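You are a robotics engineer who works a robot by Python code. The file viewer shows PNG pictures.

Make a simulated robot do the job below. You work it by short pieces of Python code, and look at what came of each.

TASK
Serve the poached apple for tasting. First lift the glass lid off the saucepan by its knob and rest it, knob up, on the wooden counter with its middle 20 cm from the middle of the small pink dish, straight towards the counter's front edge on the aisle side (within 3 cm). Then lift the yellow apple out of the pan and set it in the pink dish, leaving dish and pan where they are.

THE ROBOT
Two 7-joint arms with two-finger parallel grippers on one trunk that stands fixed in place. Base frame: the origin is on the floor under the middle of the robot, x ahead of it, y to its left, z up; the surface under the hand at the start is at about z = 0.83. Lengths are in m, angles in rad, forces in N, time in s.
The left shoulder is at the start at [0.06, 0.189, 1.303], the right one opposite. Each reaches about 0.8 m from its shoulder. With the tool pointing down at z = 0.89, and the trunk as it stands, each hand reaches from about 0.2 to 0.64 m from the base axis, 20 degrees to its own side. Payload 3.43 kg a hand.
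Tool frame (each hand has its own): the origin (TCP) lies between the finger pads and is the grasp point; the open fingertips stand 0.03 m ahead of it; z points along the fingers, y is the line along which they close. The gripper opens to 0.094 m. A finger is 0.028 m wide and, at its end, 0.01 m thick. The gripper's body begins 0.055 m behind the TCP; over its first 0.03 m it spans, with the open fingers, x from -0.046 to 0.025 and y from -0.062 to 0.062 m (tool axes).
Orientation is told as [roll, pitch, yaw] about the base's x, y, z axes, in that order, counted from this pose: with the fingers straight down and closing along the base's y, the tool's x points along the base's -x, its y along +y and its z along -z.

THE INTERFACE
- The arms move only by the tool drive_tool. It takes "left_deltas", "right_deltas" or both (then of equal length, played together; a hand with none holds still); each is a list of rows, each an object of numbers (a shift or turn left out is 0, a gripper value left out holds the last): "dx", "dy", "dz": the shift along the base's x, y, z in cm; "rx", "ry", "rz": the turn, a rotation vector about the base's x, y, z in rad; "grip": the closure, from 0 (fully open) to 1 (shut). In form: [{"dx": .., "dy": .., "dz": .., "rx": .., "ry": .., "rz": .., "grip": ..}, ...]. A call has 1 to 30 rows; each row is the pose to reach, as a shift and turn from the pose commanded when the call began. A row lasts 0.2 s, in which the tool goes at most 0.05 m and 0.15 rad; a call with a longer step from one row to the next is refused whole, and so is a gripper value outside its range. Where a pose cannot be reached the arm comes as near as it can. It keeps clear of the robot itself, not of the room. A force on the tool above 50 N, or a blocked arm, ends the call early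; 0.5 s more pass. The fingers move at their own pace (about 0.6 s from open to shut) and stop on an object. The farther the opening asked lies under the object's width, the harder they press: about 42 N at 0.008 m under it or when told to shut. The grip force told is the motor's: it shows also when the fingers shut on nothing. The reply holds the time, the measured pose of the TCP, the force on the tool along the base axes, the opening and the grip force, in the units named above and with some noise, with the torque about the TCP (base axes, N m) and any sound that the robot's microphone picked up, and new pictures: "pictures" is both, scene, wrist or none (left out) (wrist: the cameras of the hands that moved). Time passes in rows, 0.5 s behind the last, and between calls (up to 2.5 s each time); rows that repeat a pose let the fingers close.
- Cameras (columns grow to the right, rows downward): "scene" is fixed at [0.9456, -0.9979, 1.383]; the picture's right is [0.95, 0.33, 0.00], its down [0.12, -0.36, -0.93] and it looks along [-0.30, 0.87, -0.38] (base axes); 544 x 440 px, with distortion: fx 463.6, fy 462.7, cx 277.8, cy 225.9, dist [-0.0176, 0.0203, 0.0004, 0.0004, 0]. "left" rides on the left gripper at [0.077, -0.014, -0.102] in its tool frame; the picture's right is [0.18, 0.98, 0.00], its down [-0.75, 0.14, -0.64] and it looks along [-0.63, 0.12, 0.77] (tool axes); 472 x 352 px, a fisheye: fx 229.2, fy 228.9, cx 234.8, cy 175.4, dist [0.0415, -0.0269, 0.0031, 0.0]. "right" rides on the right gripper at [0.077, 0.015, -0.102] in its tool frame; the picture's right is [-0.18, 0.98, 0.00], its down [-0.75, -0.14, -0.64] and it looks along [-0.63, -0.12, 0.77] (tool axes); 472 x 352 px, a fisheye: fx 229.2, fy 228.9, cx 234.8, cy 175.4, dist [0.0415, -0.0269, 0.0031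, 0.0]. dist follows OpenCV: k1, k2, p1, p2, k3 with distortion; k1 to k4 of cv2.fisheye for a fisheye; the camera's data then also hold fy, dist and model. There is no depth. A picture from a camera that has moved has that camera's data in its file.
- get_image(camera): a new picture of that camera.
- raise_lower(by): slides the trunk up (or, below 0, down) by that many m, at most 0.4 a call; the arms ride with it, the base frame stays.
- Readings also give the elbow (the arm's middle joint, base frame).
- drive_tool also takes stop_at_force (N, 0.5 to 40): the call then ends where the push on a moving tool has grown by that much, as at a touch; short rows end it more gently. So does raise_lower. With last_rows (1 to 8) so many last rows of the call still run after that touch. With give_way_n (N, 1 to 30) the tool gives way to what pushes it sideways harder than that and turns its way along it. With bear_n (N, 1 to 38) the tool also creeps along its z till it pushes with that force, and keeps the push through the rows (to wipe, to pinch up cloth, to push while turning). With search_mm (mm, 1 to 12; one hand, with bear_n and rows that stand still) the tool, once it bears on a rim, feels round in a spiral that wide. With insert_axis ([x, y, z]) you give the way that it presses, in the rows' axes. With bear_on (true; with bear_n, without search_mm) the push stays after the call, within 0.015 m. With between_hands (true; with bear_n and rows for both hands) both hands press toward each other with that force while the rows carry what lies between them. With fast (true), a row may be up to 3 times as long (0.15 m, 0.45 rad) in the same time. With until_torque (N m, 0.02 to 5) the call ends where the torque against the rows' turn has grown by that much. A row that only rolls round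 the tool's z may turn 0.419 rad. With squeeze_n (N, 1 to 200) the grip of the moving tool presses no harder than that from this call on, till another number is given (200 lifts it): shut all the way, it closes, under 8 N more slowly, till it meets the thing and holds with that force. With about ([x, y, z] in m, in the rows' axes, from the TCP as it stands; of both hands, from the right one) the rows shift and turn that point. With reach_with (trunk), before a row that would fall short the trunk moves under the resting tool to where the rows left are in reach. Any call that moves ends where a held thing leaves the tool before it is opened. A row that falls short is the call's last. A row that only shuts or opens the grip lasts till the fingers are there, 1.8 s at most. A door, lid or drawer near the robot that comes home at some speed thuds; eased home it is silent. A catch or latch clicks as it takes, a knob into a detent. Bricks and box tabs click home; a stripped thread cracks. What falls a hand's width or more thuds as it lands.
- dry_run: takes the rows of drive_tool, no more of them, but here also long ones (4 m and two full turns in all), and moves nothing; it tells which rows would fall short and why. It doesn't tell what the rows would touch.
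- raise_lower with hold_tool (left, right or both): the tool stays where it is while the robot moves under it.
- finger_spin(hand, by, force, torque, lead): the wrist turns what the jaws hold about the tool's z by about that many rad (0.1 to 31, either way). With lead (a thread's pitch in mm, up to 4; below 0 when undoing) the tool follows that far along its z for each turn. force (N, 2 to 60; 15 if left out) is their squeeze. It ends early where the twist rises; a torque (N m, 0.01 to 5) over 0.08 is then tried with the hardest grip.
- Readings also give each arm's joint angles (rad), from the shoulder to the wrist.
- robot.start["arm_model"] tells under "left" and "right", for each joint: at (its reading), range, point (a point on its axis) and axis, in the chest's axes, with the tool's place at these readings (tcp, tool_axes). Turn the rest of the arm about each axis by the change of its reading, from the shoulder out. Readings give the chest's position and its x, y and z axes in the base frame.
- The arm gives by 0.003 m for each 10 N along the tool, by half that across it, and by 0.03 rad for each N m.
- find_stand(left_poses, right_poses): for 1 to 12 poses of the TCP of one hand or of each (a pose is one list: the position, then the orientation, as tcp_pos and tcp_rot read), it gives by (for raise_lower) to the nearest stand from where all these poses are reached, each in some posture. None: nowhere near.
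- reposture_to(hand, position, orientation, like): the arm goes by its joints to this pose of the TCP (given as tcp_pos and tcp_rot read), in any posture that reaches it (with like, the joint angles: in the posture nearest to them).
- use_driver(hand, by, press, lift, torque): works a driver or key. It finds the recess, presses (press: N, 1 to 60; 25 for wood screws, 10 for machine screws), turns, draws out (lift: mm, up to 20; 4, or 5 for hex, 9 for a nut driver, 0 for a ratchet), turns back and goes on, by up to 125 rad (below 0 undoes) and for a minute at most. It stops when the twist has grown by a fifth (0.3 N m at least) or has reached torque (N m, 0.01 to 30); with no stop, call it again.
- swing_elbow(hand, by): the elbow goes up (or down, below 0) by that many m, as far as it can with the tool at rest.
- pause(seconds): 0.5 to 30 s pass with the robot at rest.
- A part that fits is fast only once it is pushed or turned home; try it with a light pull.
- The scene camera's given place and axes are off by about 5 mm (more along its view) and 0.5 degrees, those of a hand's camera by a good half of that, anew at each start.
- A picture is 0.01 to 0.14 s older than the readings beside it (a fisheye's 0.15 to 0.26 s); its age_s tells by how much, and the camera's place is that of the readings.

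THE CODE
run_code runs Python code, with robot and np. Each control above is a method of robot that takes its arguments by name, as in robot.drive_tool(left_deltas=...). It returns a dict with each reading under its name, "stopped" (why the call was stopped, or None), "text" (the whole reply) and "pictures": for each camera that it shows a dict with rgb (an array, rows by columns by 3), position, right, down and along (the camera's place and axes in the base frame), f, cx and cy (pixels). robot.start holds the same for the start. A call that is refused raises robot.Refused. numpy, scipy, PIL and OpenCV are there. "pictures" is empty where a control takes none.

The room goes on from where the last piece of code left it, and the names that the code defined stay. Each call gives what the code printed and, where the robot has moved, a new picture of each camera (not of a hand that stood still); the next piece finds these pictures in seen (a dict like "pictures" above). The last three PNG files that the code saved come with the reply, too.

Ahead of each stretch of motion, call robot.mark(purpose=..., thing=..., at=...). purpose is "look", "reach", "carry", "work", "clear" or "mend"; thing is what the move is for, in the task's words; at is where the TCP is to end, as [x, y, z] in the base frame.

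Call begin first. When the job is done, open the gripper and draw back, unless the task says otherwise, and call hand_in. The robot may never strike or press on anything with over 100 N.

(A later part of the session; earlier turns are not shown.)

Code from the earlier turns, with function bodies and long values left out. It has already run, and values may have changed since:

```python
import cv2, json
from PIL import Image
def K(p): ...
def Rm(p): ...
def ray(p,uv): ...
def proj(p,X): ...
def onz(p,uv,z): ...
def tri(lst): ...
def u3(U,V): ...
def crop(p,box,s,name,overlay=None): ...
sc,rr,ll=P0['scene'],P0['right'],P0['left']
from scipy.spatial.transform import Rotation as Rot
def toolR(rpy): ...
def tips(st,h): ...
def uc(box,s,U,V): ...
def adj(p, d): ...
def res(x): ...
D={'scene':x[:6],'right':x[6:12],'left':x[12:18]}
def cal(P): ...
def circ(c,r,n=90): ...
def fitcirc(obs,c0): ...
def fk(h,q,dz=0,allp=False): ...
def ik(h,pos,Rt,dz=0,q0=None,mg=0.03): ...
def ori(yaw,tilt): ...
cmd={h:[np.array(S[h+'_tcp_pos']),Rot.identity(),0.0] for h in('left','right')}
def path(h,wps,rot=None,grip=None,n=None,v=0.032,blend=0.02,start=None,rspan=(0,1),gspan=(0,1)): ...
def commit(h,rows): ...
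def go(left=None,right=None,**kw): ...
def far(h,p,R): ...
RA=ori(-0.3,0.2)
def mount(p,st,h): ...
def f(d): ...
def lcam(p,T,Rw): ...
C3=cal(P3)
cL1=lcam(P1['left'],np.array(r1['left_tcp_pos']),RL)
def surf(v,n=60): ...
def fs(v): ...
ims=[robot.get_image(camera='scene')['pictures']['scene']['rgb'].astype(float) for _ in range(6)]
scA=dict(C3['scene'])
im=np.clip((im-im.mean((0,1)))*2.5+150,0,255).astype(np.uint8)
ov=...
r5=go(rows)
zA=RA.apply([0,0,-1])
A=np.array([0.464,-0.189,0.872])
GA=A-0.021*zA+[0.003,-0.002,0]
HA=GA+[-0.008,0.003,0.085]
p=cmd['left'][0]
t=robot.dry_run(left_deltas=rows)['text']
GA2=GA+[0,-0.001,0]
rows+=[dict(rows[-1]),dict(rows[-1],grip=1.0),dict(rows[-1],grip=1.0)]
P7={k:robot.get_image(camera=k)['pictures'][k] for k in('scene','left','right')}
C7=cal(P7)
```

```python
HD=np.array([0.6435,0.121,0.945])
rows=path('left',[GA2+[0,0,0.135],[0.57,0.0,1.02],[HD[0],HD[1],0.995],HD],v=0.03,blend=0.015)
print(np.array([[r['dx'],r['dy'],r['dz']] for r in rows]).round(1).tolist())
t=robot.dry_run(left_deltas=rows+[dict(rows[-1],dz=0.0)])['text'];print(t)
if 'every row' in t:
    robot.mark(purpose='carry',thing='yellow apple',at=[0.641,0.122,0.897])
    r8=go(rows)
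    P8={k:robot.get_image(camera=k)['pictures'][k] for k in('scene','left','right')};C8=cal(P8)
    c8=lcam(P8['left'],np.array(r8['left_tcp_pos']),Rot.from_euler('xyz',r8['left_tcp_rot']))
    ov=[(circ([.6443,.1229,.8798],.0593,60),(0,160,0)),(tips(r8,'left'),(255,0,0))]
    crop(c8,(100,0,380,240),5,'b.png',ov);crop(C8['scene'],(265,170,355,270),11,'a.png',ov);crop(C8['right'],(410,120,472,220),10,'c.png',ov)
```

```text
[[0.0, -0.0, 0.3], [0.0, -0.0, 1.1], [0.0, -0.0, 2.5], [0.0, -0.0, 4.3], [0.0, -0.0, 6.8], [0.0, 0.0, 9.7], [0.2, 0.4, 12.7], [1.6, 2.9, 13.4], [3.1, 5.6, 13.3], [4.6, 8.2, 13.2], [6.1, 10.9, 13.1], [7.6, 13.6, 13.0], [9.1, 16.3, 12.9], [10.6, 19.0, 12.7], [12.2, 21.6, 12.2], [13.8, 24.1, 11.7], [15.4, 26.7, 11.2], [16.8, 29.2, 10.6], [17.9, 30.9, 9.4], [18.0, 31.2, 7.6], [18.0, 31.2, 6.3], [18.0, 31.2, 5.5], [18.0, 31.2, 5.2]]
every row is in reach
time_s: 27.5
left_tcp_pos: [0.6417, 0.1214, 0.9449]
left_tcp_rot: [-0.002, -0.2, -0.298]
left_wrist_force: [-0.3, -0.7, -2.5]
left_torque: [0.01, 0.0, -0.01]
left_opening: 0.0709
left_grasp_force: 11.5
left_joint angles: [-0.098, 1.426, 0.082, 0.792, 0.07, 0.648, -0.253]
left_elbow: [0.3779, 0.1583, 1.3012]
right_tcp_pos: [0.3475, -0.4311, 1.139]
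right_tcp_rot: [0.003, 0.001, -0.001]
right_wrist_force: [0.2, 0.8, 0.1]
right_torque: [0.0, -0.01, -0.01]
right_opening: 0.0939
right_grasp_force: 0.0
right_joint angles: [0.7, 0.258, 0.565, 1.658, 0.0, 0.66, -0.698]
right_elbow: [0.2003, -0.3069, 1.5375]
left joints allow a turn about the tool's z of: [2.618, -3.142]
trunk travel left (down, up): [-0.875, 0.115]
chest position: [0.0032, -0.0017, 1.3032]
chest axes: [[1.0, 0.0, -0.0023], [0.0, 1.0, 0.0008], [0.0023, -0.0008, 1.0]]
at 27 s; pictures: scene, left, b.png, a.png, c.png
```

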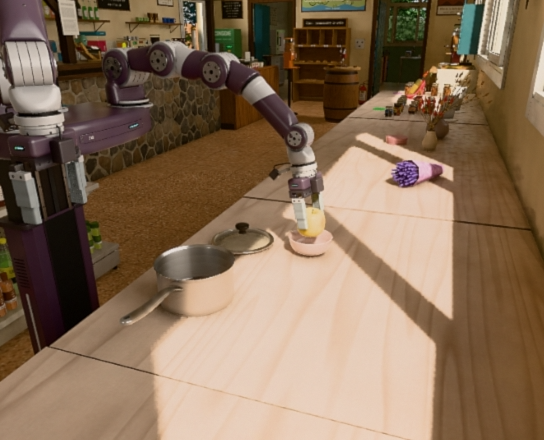

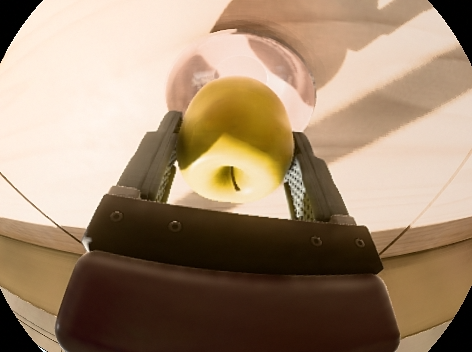

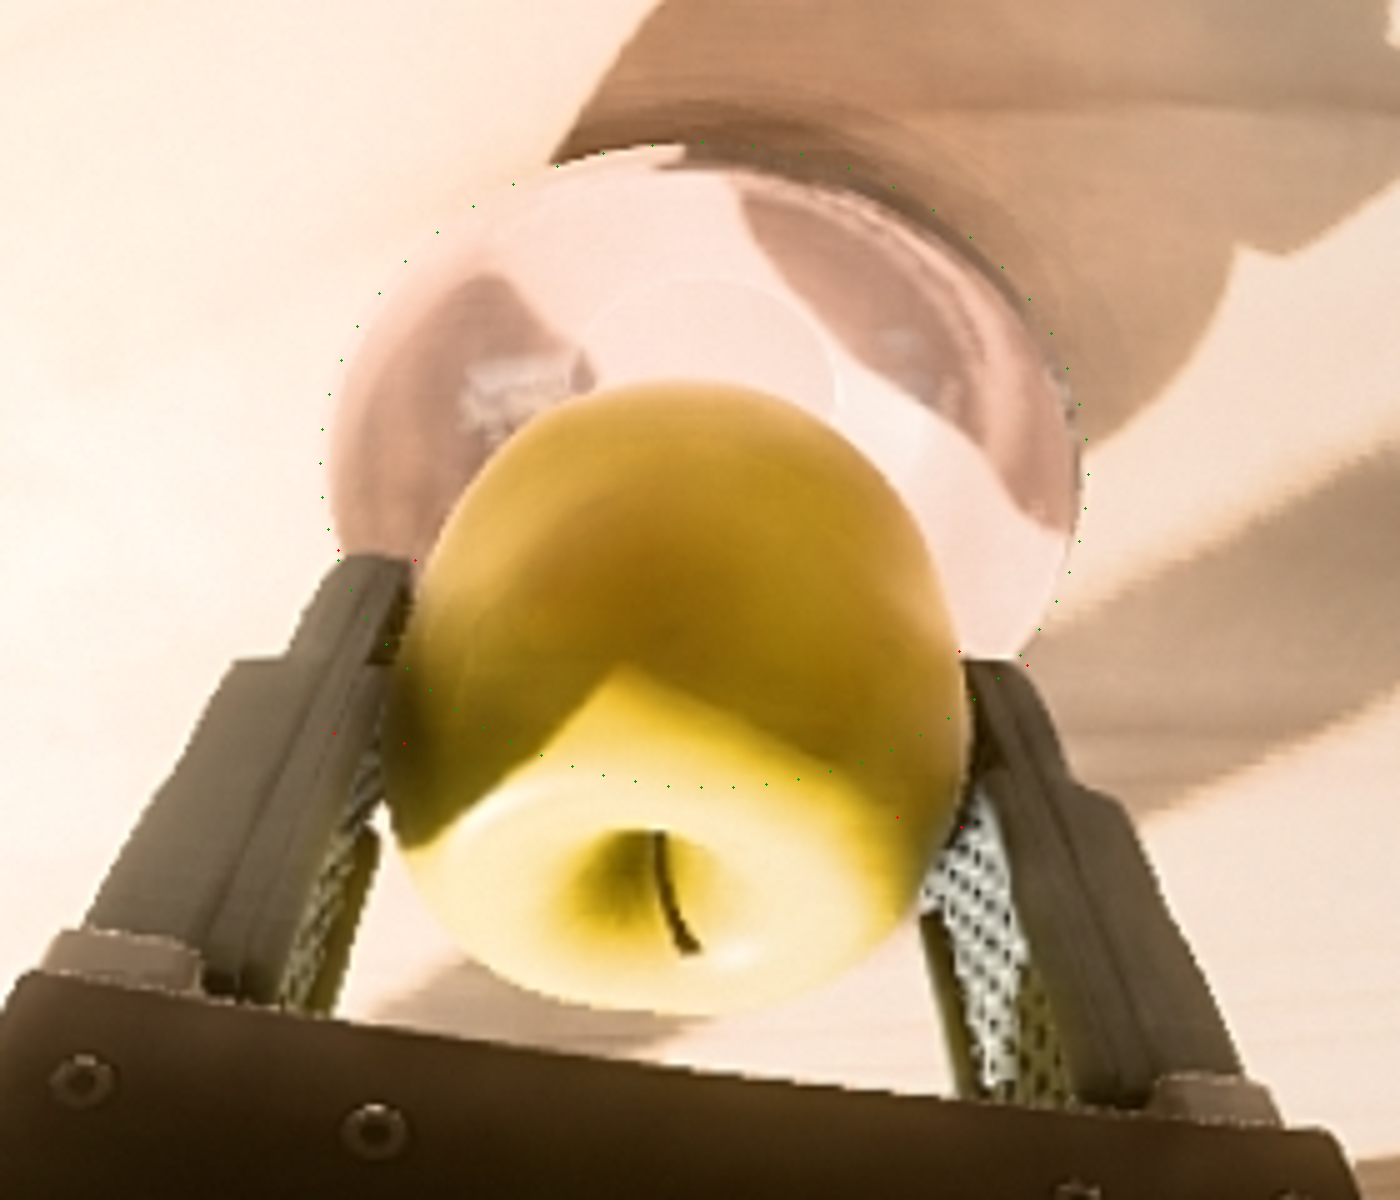

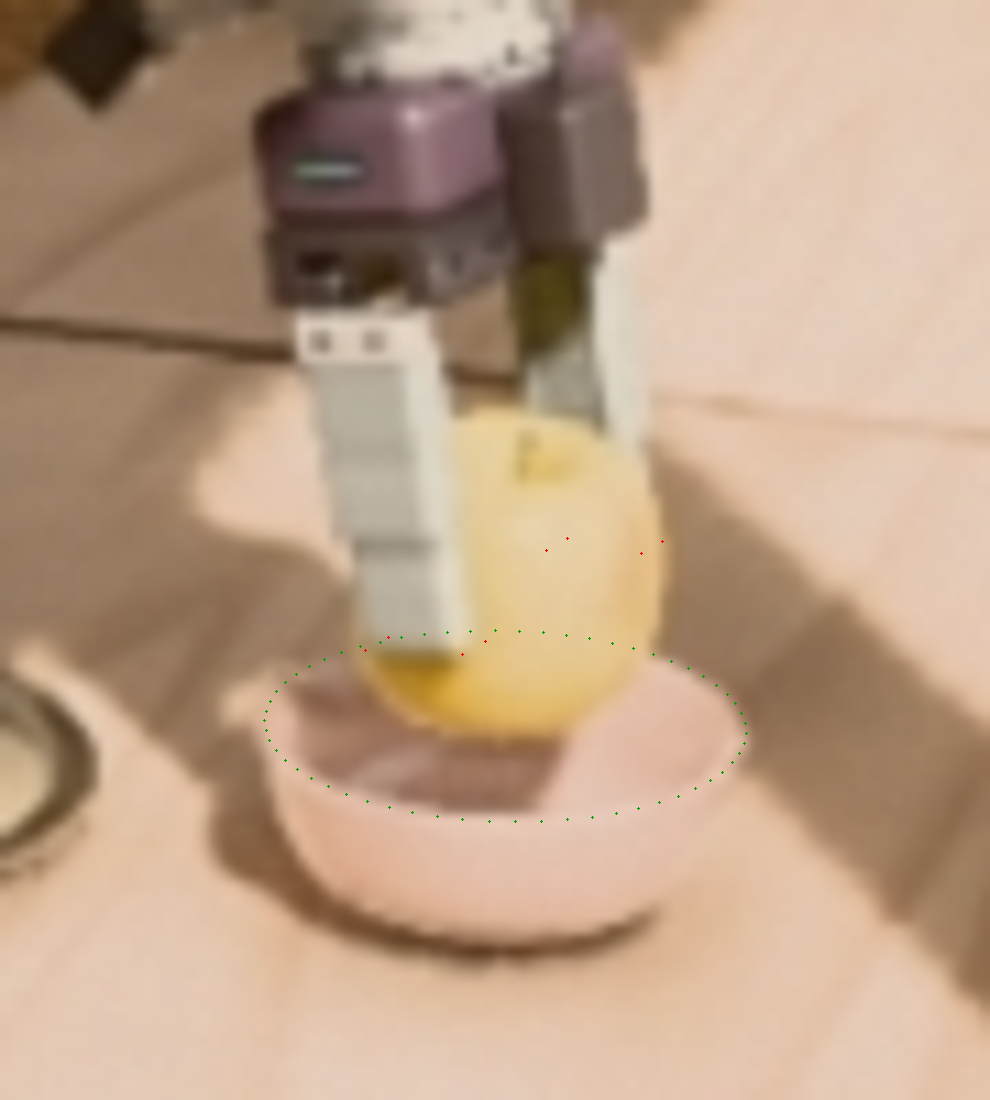

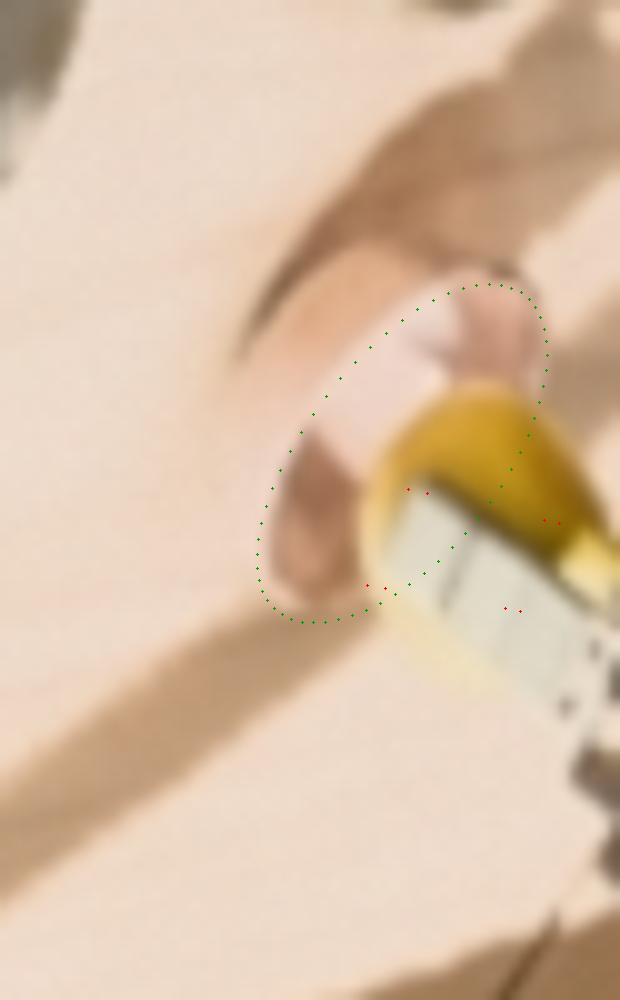

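```python
rows=[dict(dx=-0.08*min(1,i/4),dy=0.22*min(1,i/4),dz=-0.5*i) for i in range(1,9)]+[dict(dx=-0.08,dy=0.22,dz=-4-0.3*i) for i in range(1,8)]
r9=go(rows,stop_at_force=3)
P9={k:robot.get_image(camera=k)['pictures'][k] for k in('scene','left','right')};C9=cal(P9)
c9=lcam(P9['left'],np.array(r9['left_tcp_pos']),Rot.from_euler('xyz',r9['left_tcp_rot']))
ov=[(circ([.6443,.1229,.8798],.0593,60),(0,160,0)),(tips(r9,'left'),(255,0,0))]
crop(c9,(100,0,380,240),5,'b.png',ov);crop(C9['scene'],(265,170,355,270),11,'a.png',ov)
```

```text
time_s: 30.7
left_tcp_pos: [0.6404, 0.123, 0.8931]
left_tcp_rot: [-0.002, -0.198, -0.298]
left_wrist_force: [1.0, -1.4, -0.8]
left_torque: [-0.02, -0.03, -0.03]
left_opening: 0.0708
left_grasp_force: 11.1
left_joint angles: [-0.096, 1.634, 0.024, 0.618, 0.068, 0.672, -0.255]
left_elbow: [0.3744, 0.1613, 1.2443]
right_tcp_pos: [0.3477, -0.4311, 1.1389]
right_tcp_rot: [0.003, 0.001, -0.001]
right_wrist_force: [0.5, -0.3, 0.2]
right_torque: [-0.02, 0.01, -0.01]
right_opening: 0.0939
right_grasp_force: 0.1
right_joint angles: [0.698, 0.258, 0.565, 1.656, 0.0, 0.661, -0.698]
right_elbow: [0.2003, -0.3069, 1.5375]
left joints allow a turn about the tool's z of: [2.618, -3.142]
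trunk travel left (down, up): [-0.875, 0.115]
chest position: [0.0032, -0.0018, 1.3031]
chest axes: [[1.0, 0.0, -0.0023], [0.0, 1.0, 0.0009], [0.0023, -0.0009, 1.0]]
stopped in row 14 (left hand): the force on the tool changed by as much as was asked; the commanded pose now lies on the row's line, as far along as the tool got
at 31 s; pictures: scene, left, b.png, a.png
```

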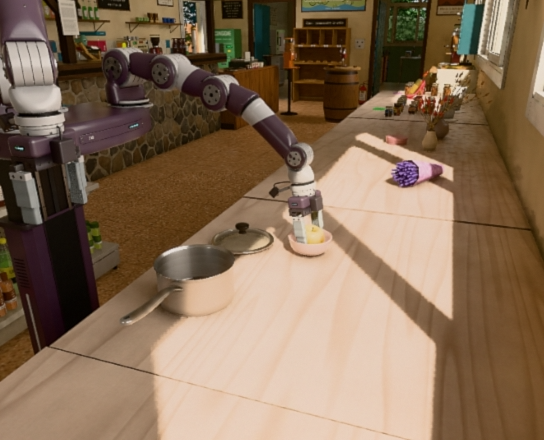

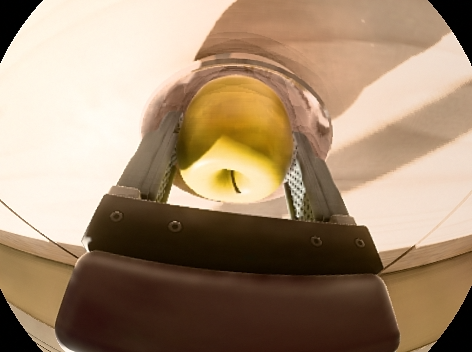

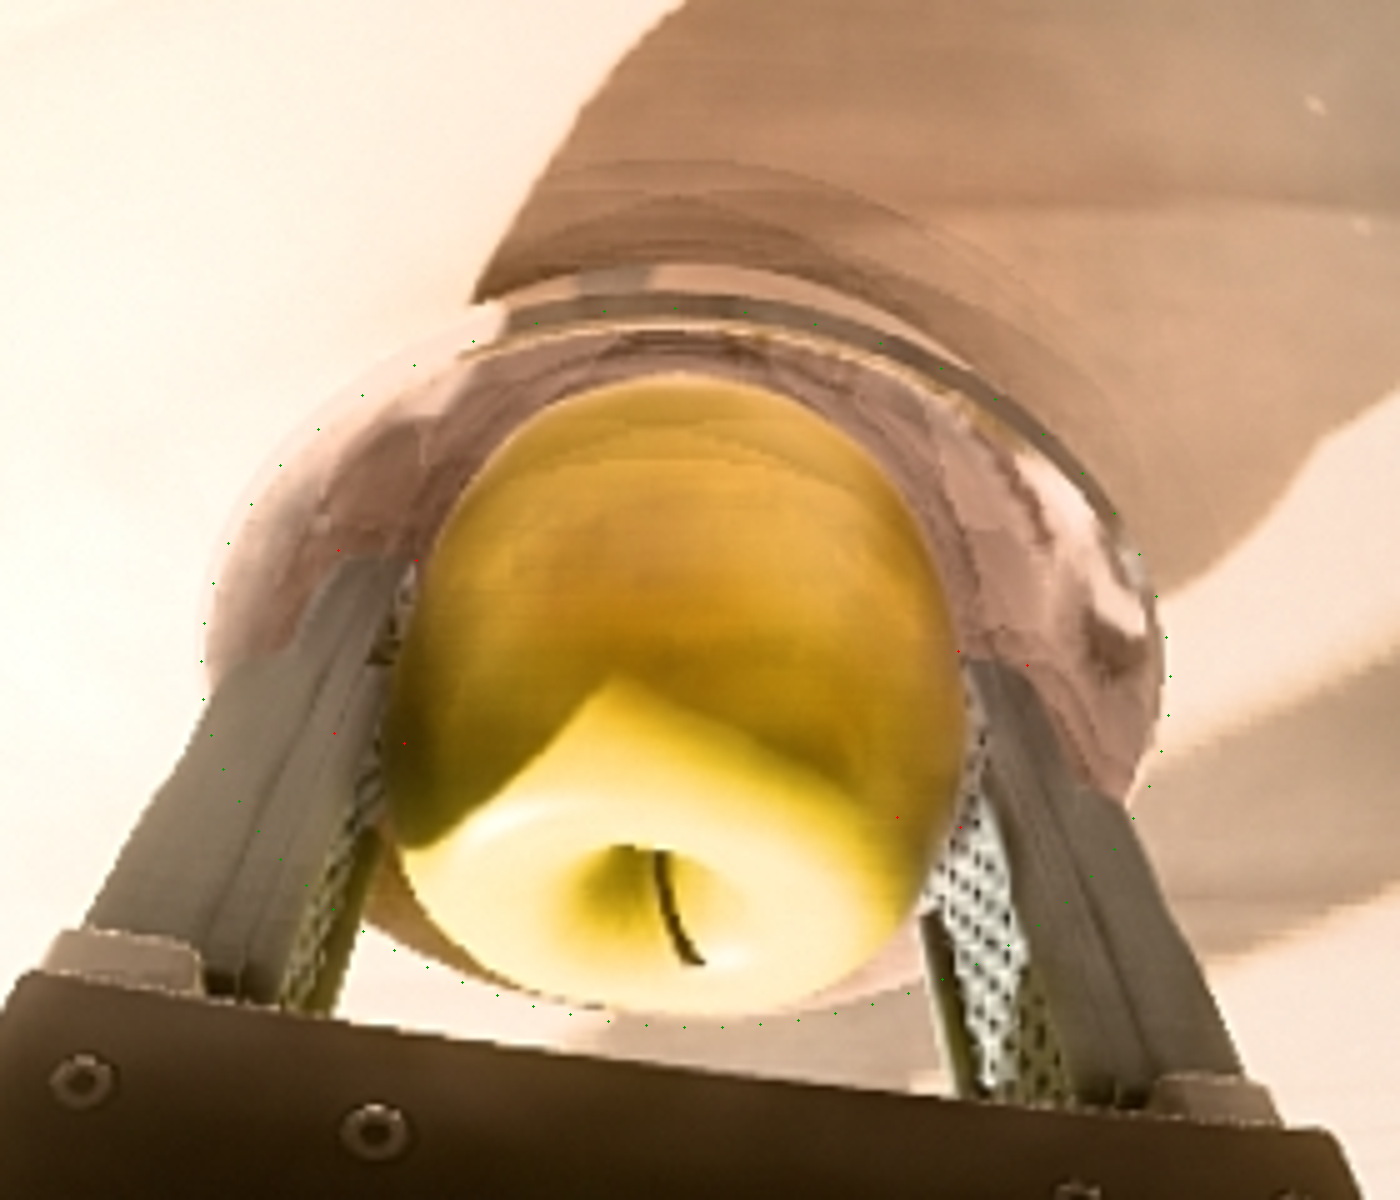

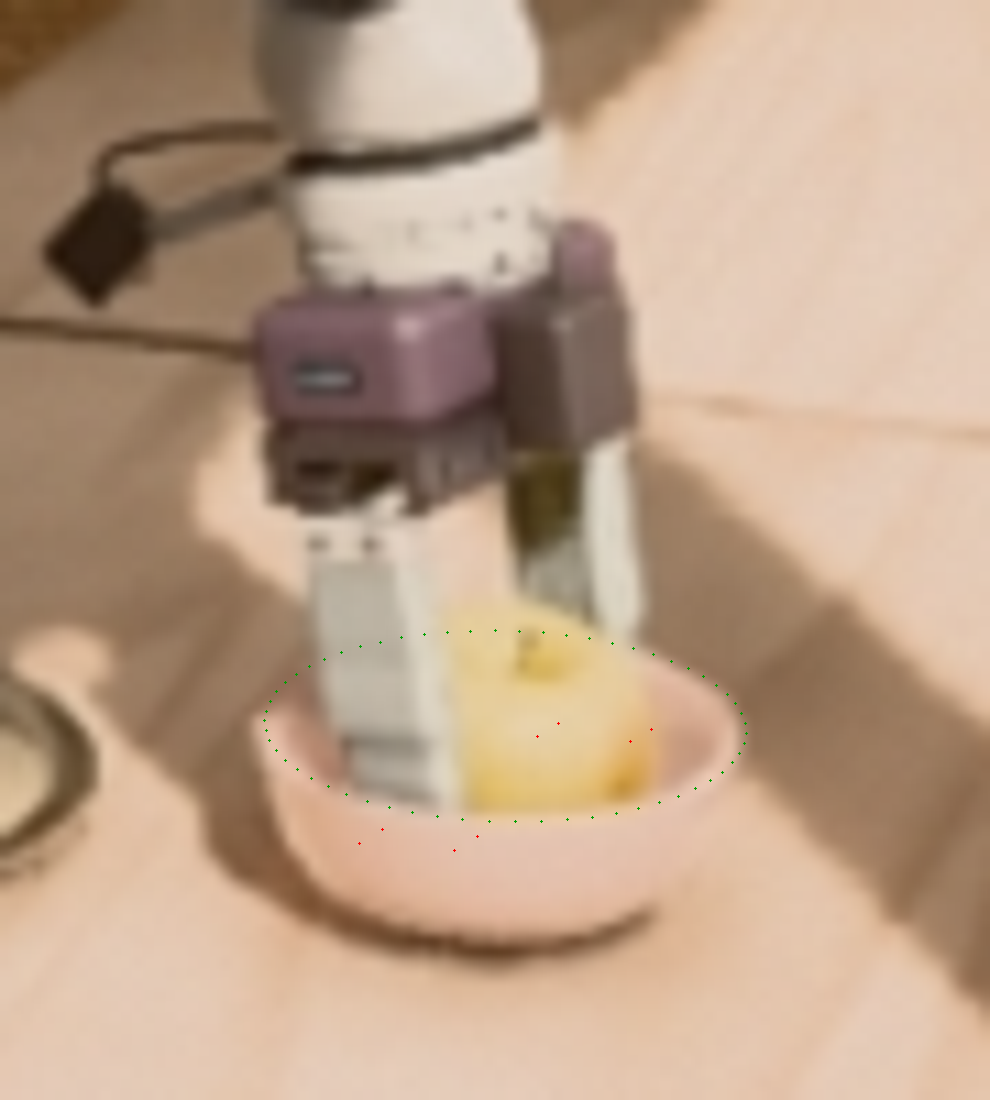

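```python
cmd['left'][0]=np.array([0.6427,0.1232,0.8935]);cmd['left'][2]=1.0
END=np.array([0.50,0.17,1.08])
robot.mark(purpose='clear',thing='yellow apple',at=END.tolist())
r10=go([dict(grip=0.18),dict(grip=0.18)])
p=cmd['left'][0]
rows=path('left',[p+[-0.004,0.001,0.08],END],ori(-0.2,0.1),0.0,v=0.028,blend=0.012,rspan=(0.3,1),gspan=(0.25,0.7))
print(np.array([[r['dx'],r['dy'],r['dz'],r['grip']] for r in rows]).round(2).tolist())
t=robot.dry_run(left_deltas=rows)['text'];print(t)
if r10['left_opening']>0.075 and r10['left_grasp_force']<3 and 'every row' in t:
    r11=go(rows)
    PE={k:robot.get_image(camera=k)['pictures'][k] for k in('scene','left','right')};CE=cal(PE)
    cE=lcam(PE['left'],np.array(r11['left_tcp_pos']),Rot.from_euler('xyz',r11['left_tcp_rot']))
    ov=[(circ([.6443,.1229,.8798],.0593,60),(0,160,0)),(circ([.4443,.1229,.838],.089),(255,0,0)),(circ([.4635,-.189,.921],.088),(0,0,255))]
    crop(CE['scene'],(110,190,350,330),6,'a.png',ov);crop(cE,(0,0,472,260),3,'b.png',ov)
```

```text
time_s: 31.9
left_tcp_pos: [0.6406, 0.1231, 0.8932]
left_tcp_rot: [-0.002, -0.198, -0.298]
left_wrist_force: [0.4, -0.2, -0.2]
left_mean force: [-0.01, 0.42, 0.23]
left_torque: [-0.02, 0.03, 0.0]
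left_opening: 0.0763
left_grasp_force: 0.1
left_joint angles: [-0.096, 1.639, 0.021, 0.611, 0.068, 0.677, -0.253]
left_elbow: [0.3737, 0.1618, 1.2449]
right_tcp_pos: [0.3474, -0.431, 1.139]
right_tcp_rot: [0.003, 0.001, -0.001]
right_wrist_force: [0.4, -0.4, -0.6]
right_mean force: [-0.03, -0.13, 0.15]
right_torque: [-0.02, -0.04, 0.01]
right_opening: 0.0939
right_grasp_force: 0.0
right_joint angles: [0.698, 0.258, 0.565, 1.656, 0.0, 0.661, -0.698]
right_elbow: [0.2003, -0.3069, 1.5375]
left joints allow a turn about the tool's z of: [2.618, -3.142]
trunk travel left (down, up): [-0.875, 0.115]
chest position: [0.0028, -0.0016, 1.3032]
chest axes: [[1.0, 0.0, -0.002], [0.0, 1.0, 0.0008], [0.002, -0.0008, 1.0]]
[[-0.02, 0.01, 0.49, 0.18], [-0.1, 0.02, 1.94, 0.18], [-0.22, 0.05, 4.34, 0.18], [-0.51, 0.14, 7.19, 0.17], [-2.2, 0.69, 9.37, 0.12], [-4.39, 1.42, 11.07, 0.08], [-6.6, 2.15, 12.76, 0.03], [-8.8, 2.87, 14.45, 0.0], [-11.0, 3.6, 16.14, 0.0], [-12.82, 4.2, 17.54, 0.0], [-13.91, 4.56, 18.38, 0.0], [-14.27, 4.68, 18.65, 0.0]]
every row is in reach
time_s: 34.7
left_tcp_pos: [0.4974, 0.1695, 1.0802]
left_tcp_rot: [0.003, -0.101, -0.2]
left_wrist_force: [0.2, 0.3, -0.6]
left_torque: [-0.03, 0.03, -0.02]
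left_opening: 0.0939
left_grasp_force: 0.2
left_joint angles: [-0.035, 0.602, 0.365, 1.611, 0.035, 0.459, -0.197]
left_elbow: [0.3009, 0.18, 1.4939]
right_tcp_pos: [0.3475, -0.4309, 1.139]
right_tcp_rot: [0.003, 0.001, -0.001]
right_wrist_force: [0.8, 0.5, -0.3]
right_torque: [0.01, 0.03, -0.02]
right_opening: 0.0939
right_grasp_force: 0.1
right_joint angles: [0.698, 0.262, 0.564, 1.655, 0.0, 0.661, -0.696]
right_elbow: [0.1996, -0.3048, 1.5376]
left joints allow a turn about the tool's z of: [2.793, -3.142]
trunk travel left (down, up): [-0.875, 0.115]
chest position: [0.0024, -0.0006, 1.3027]
chest axes: [[1.0, 0.0, -0.0016], [0.0, 1.0, 0.0007], [0.0016, -0.0007, 1.0]]
at 35 s; pictures: scene, left, a.png, b.png
```

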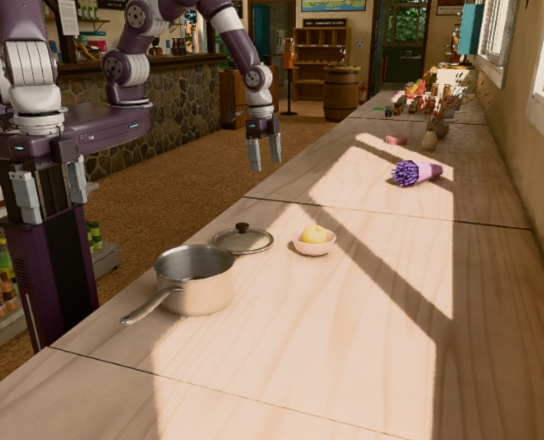

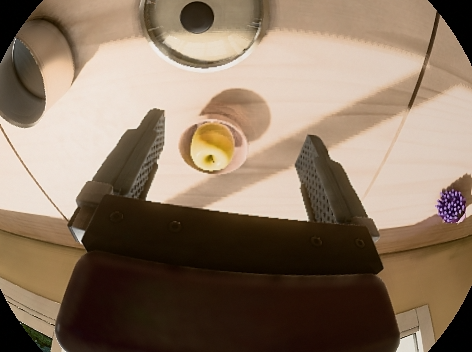

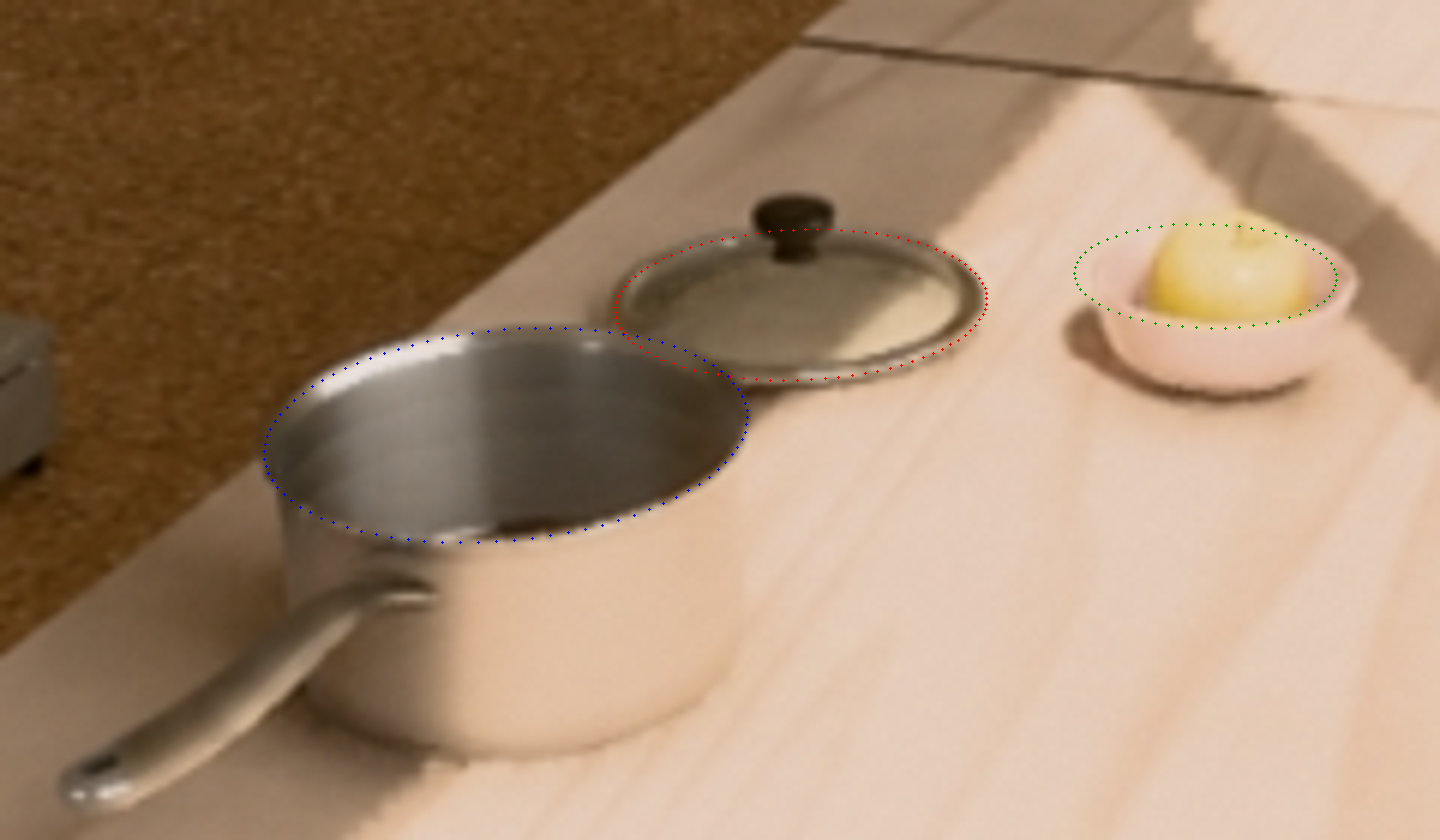

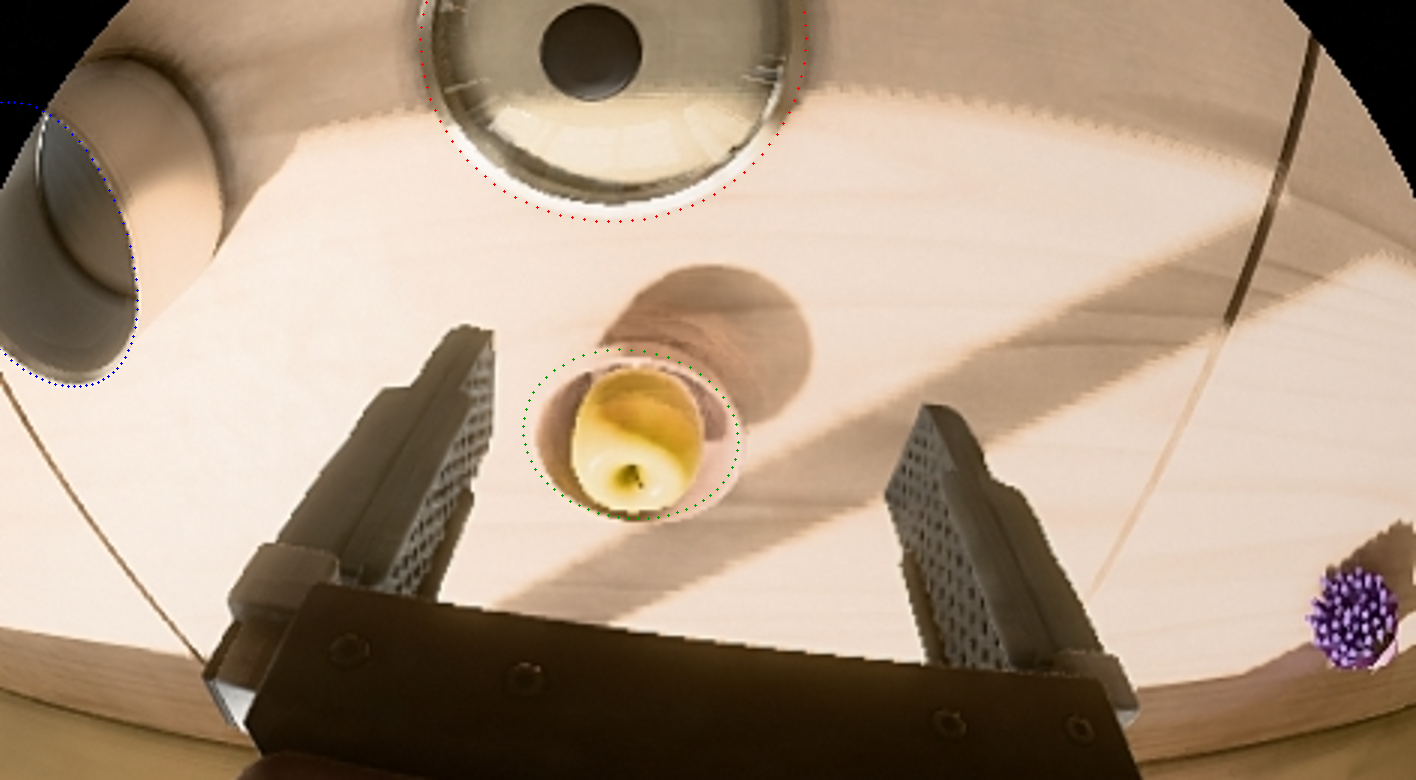

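```python
rp=robot.pause(seconds=2)
PF={k:robot.get_image(camera=k)['pictures'][k] for k in('scene','left')};sF=adj(PF['scene'],D['scene'])
cF=lcam(PF['left'],np.array(rp['left_tcp_pos']),Rot.from_euler('xyz',rp['left_tcp_rot']))
def shift(a,b,box,m=10):
    x0,y0,x1,y1=box;up=lambda im:cv2.resize(im,None,fx=4,fy=4,interpolation=cv2.INTER_CUBIC)
    r=cv2.matchTemplate(up(b[y0-m:y1+m,x0-m:x1+m]),up(a[y0:y1,x0:x1]),cv2.TM_CCOEFF_NORMED);_,mx,_,l=cv2.minMaxLoc(r);return np.array(l)/4-m,round(mx,3)
print('dish start->now px',shift(sc['rgb'],sF['rgb'],(285,247,330,260)))
print('dish over pause px',shift(PE['scene']['rgb'],sF['rgb'],(285,222,340,260)),shift(PE['left']['rgb'],cF['rgb'],(175,110,250,178)))
print('pan start->now px',shift(sc['rgb'],sF['rgb'],(118,285,235,328)))
Kn,e=tri([(CE['scene'],uc((110,190),6,794,214)),(cE,u3(591,52))]);print('lid knob',Kn.round(4),e)
obs=[(cE,u3(*q)) for q in [(535,435),(570,378),(640,355),(715,385),(747,445),(715,505),(650,523),(570,497)]]+[(CE['scene'],uc((110,190),6,*q)) for q in [(1094,272),(1357,281),(1230,330),(1320,313),(1130,308)]]
dc,e=fitcirc(obs,[.65,.125,.878,.059]);print('dish',dc,e,'dish-lid',(dc[:2]-Kn[:2]).round(4))
ov=[(circ(dc[:3],dc[3],60),(0,160,0))]
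crop(sF,(275,205,355,270),12,'a.png',ov);crop(cF,(160,80,280,190),9,'b.png',ov)
```

```text
dish start->now px (array([ 3.  , -0.25]), 0.985)
dish over pause px (array([0., 0.]), 0.999) (array([0.  , 1.25]), 0.988)
pan start->now px (array([0., 0.]), 0.999)
lid knob [0.4417 0.1232 0.8822] [array([-0.07,  0.02]), array([0.09, 0.18])]
dish [0.6511 0.1292 0.8776 0.0592] 0.0021 dish-lid [0.2094 0.006 ]
at 37 s; pictures: scene, a.png, b.png
```

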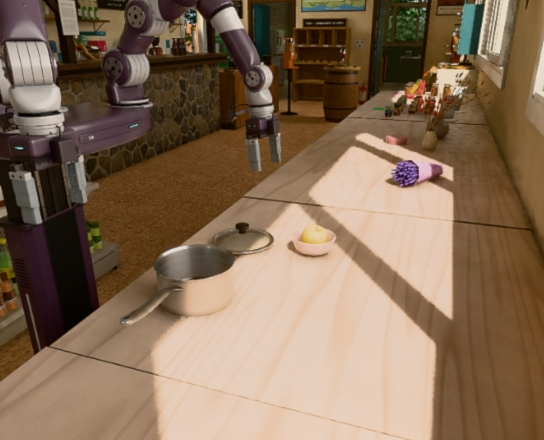

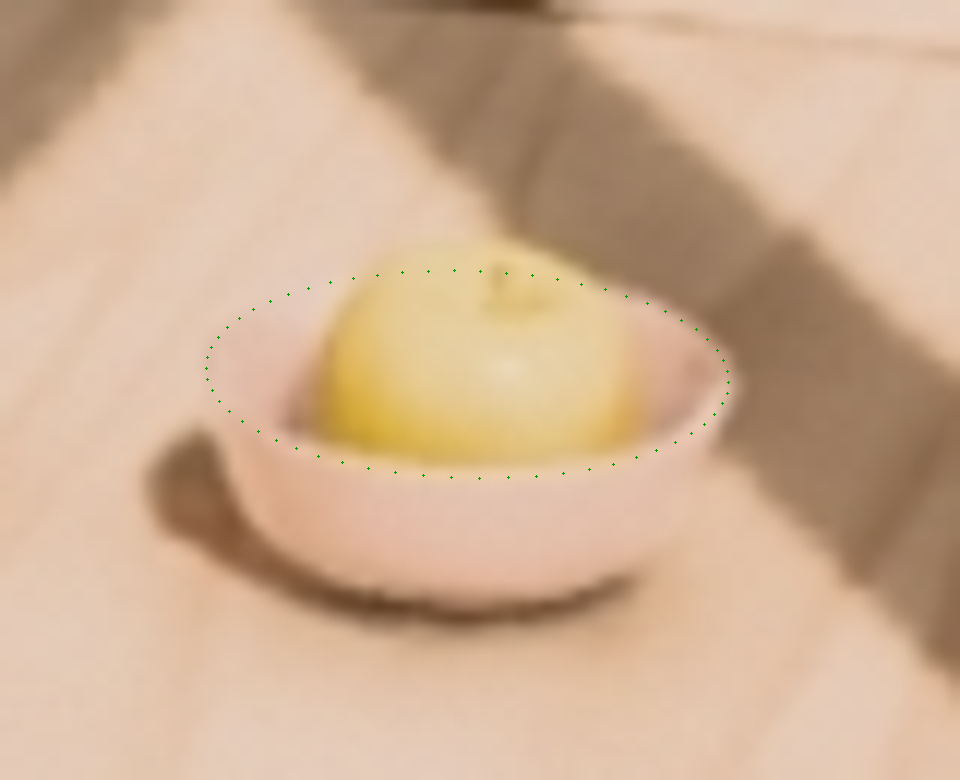

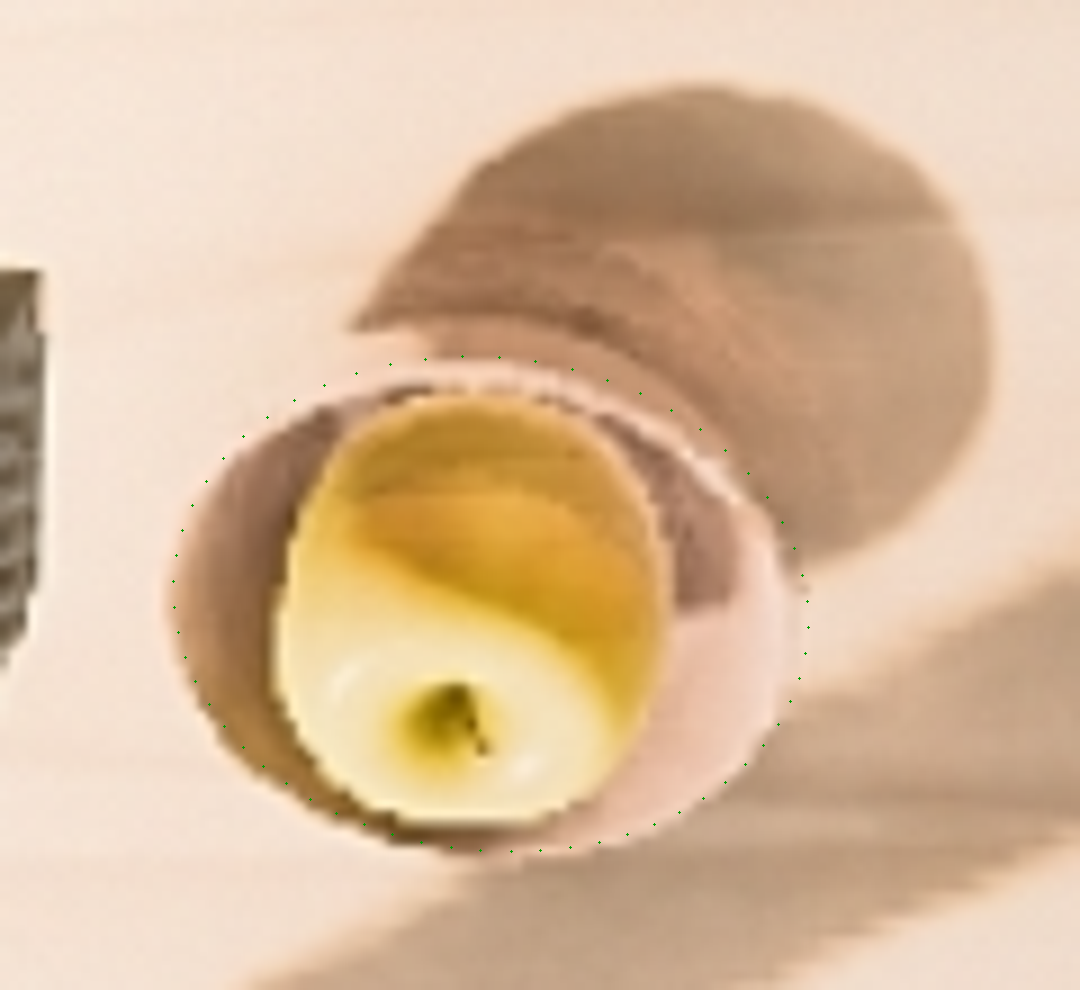

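Request:
hand_in()

```text
Handed in.
```

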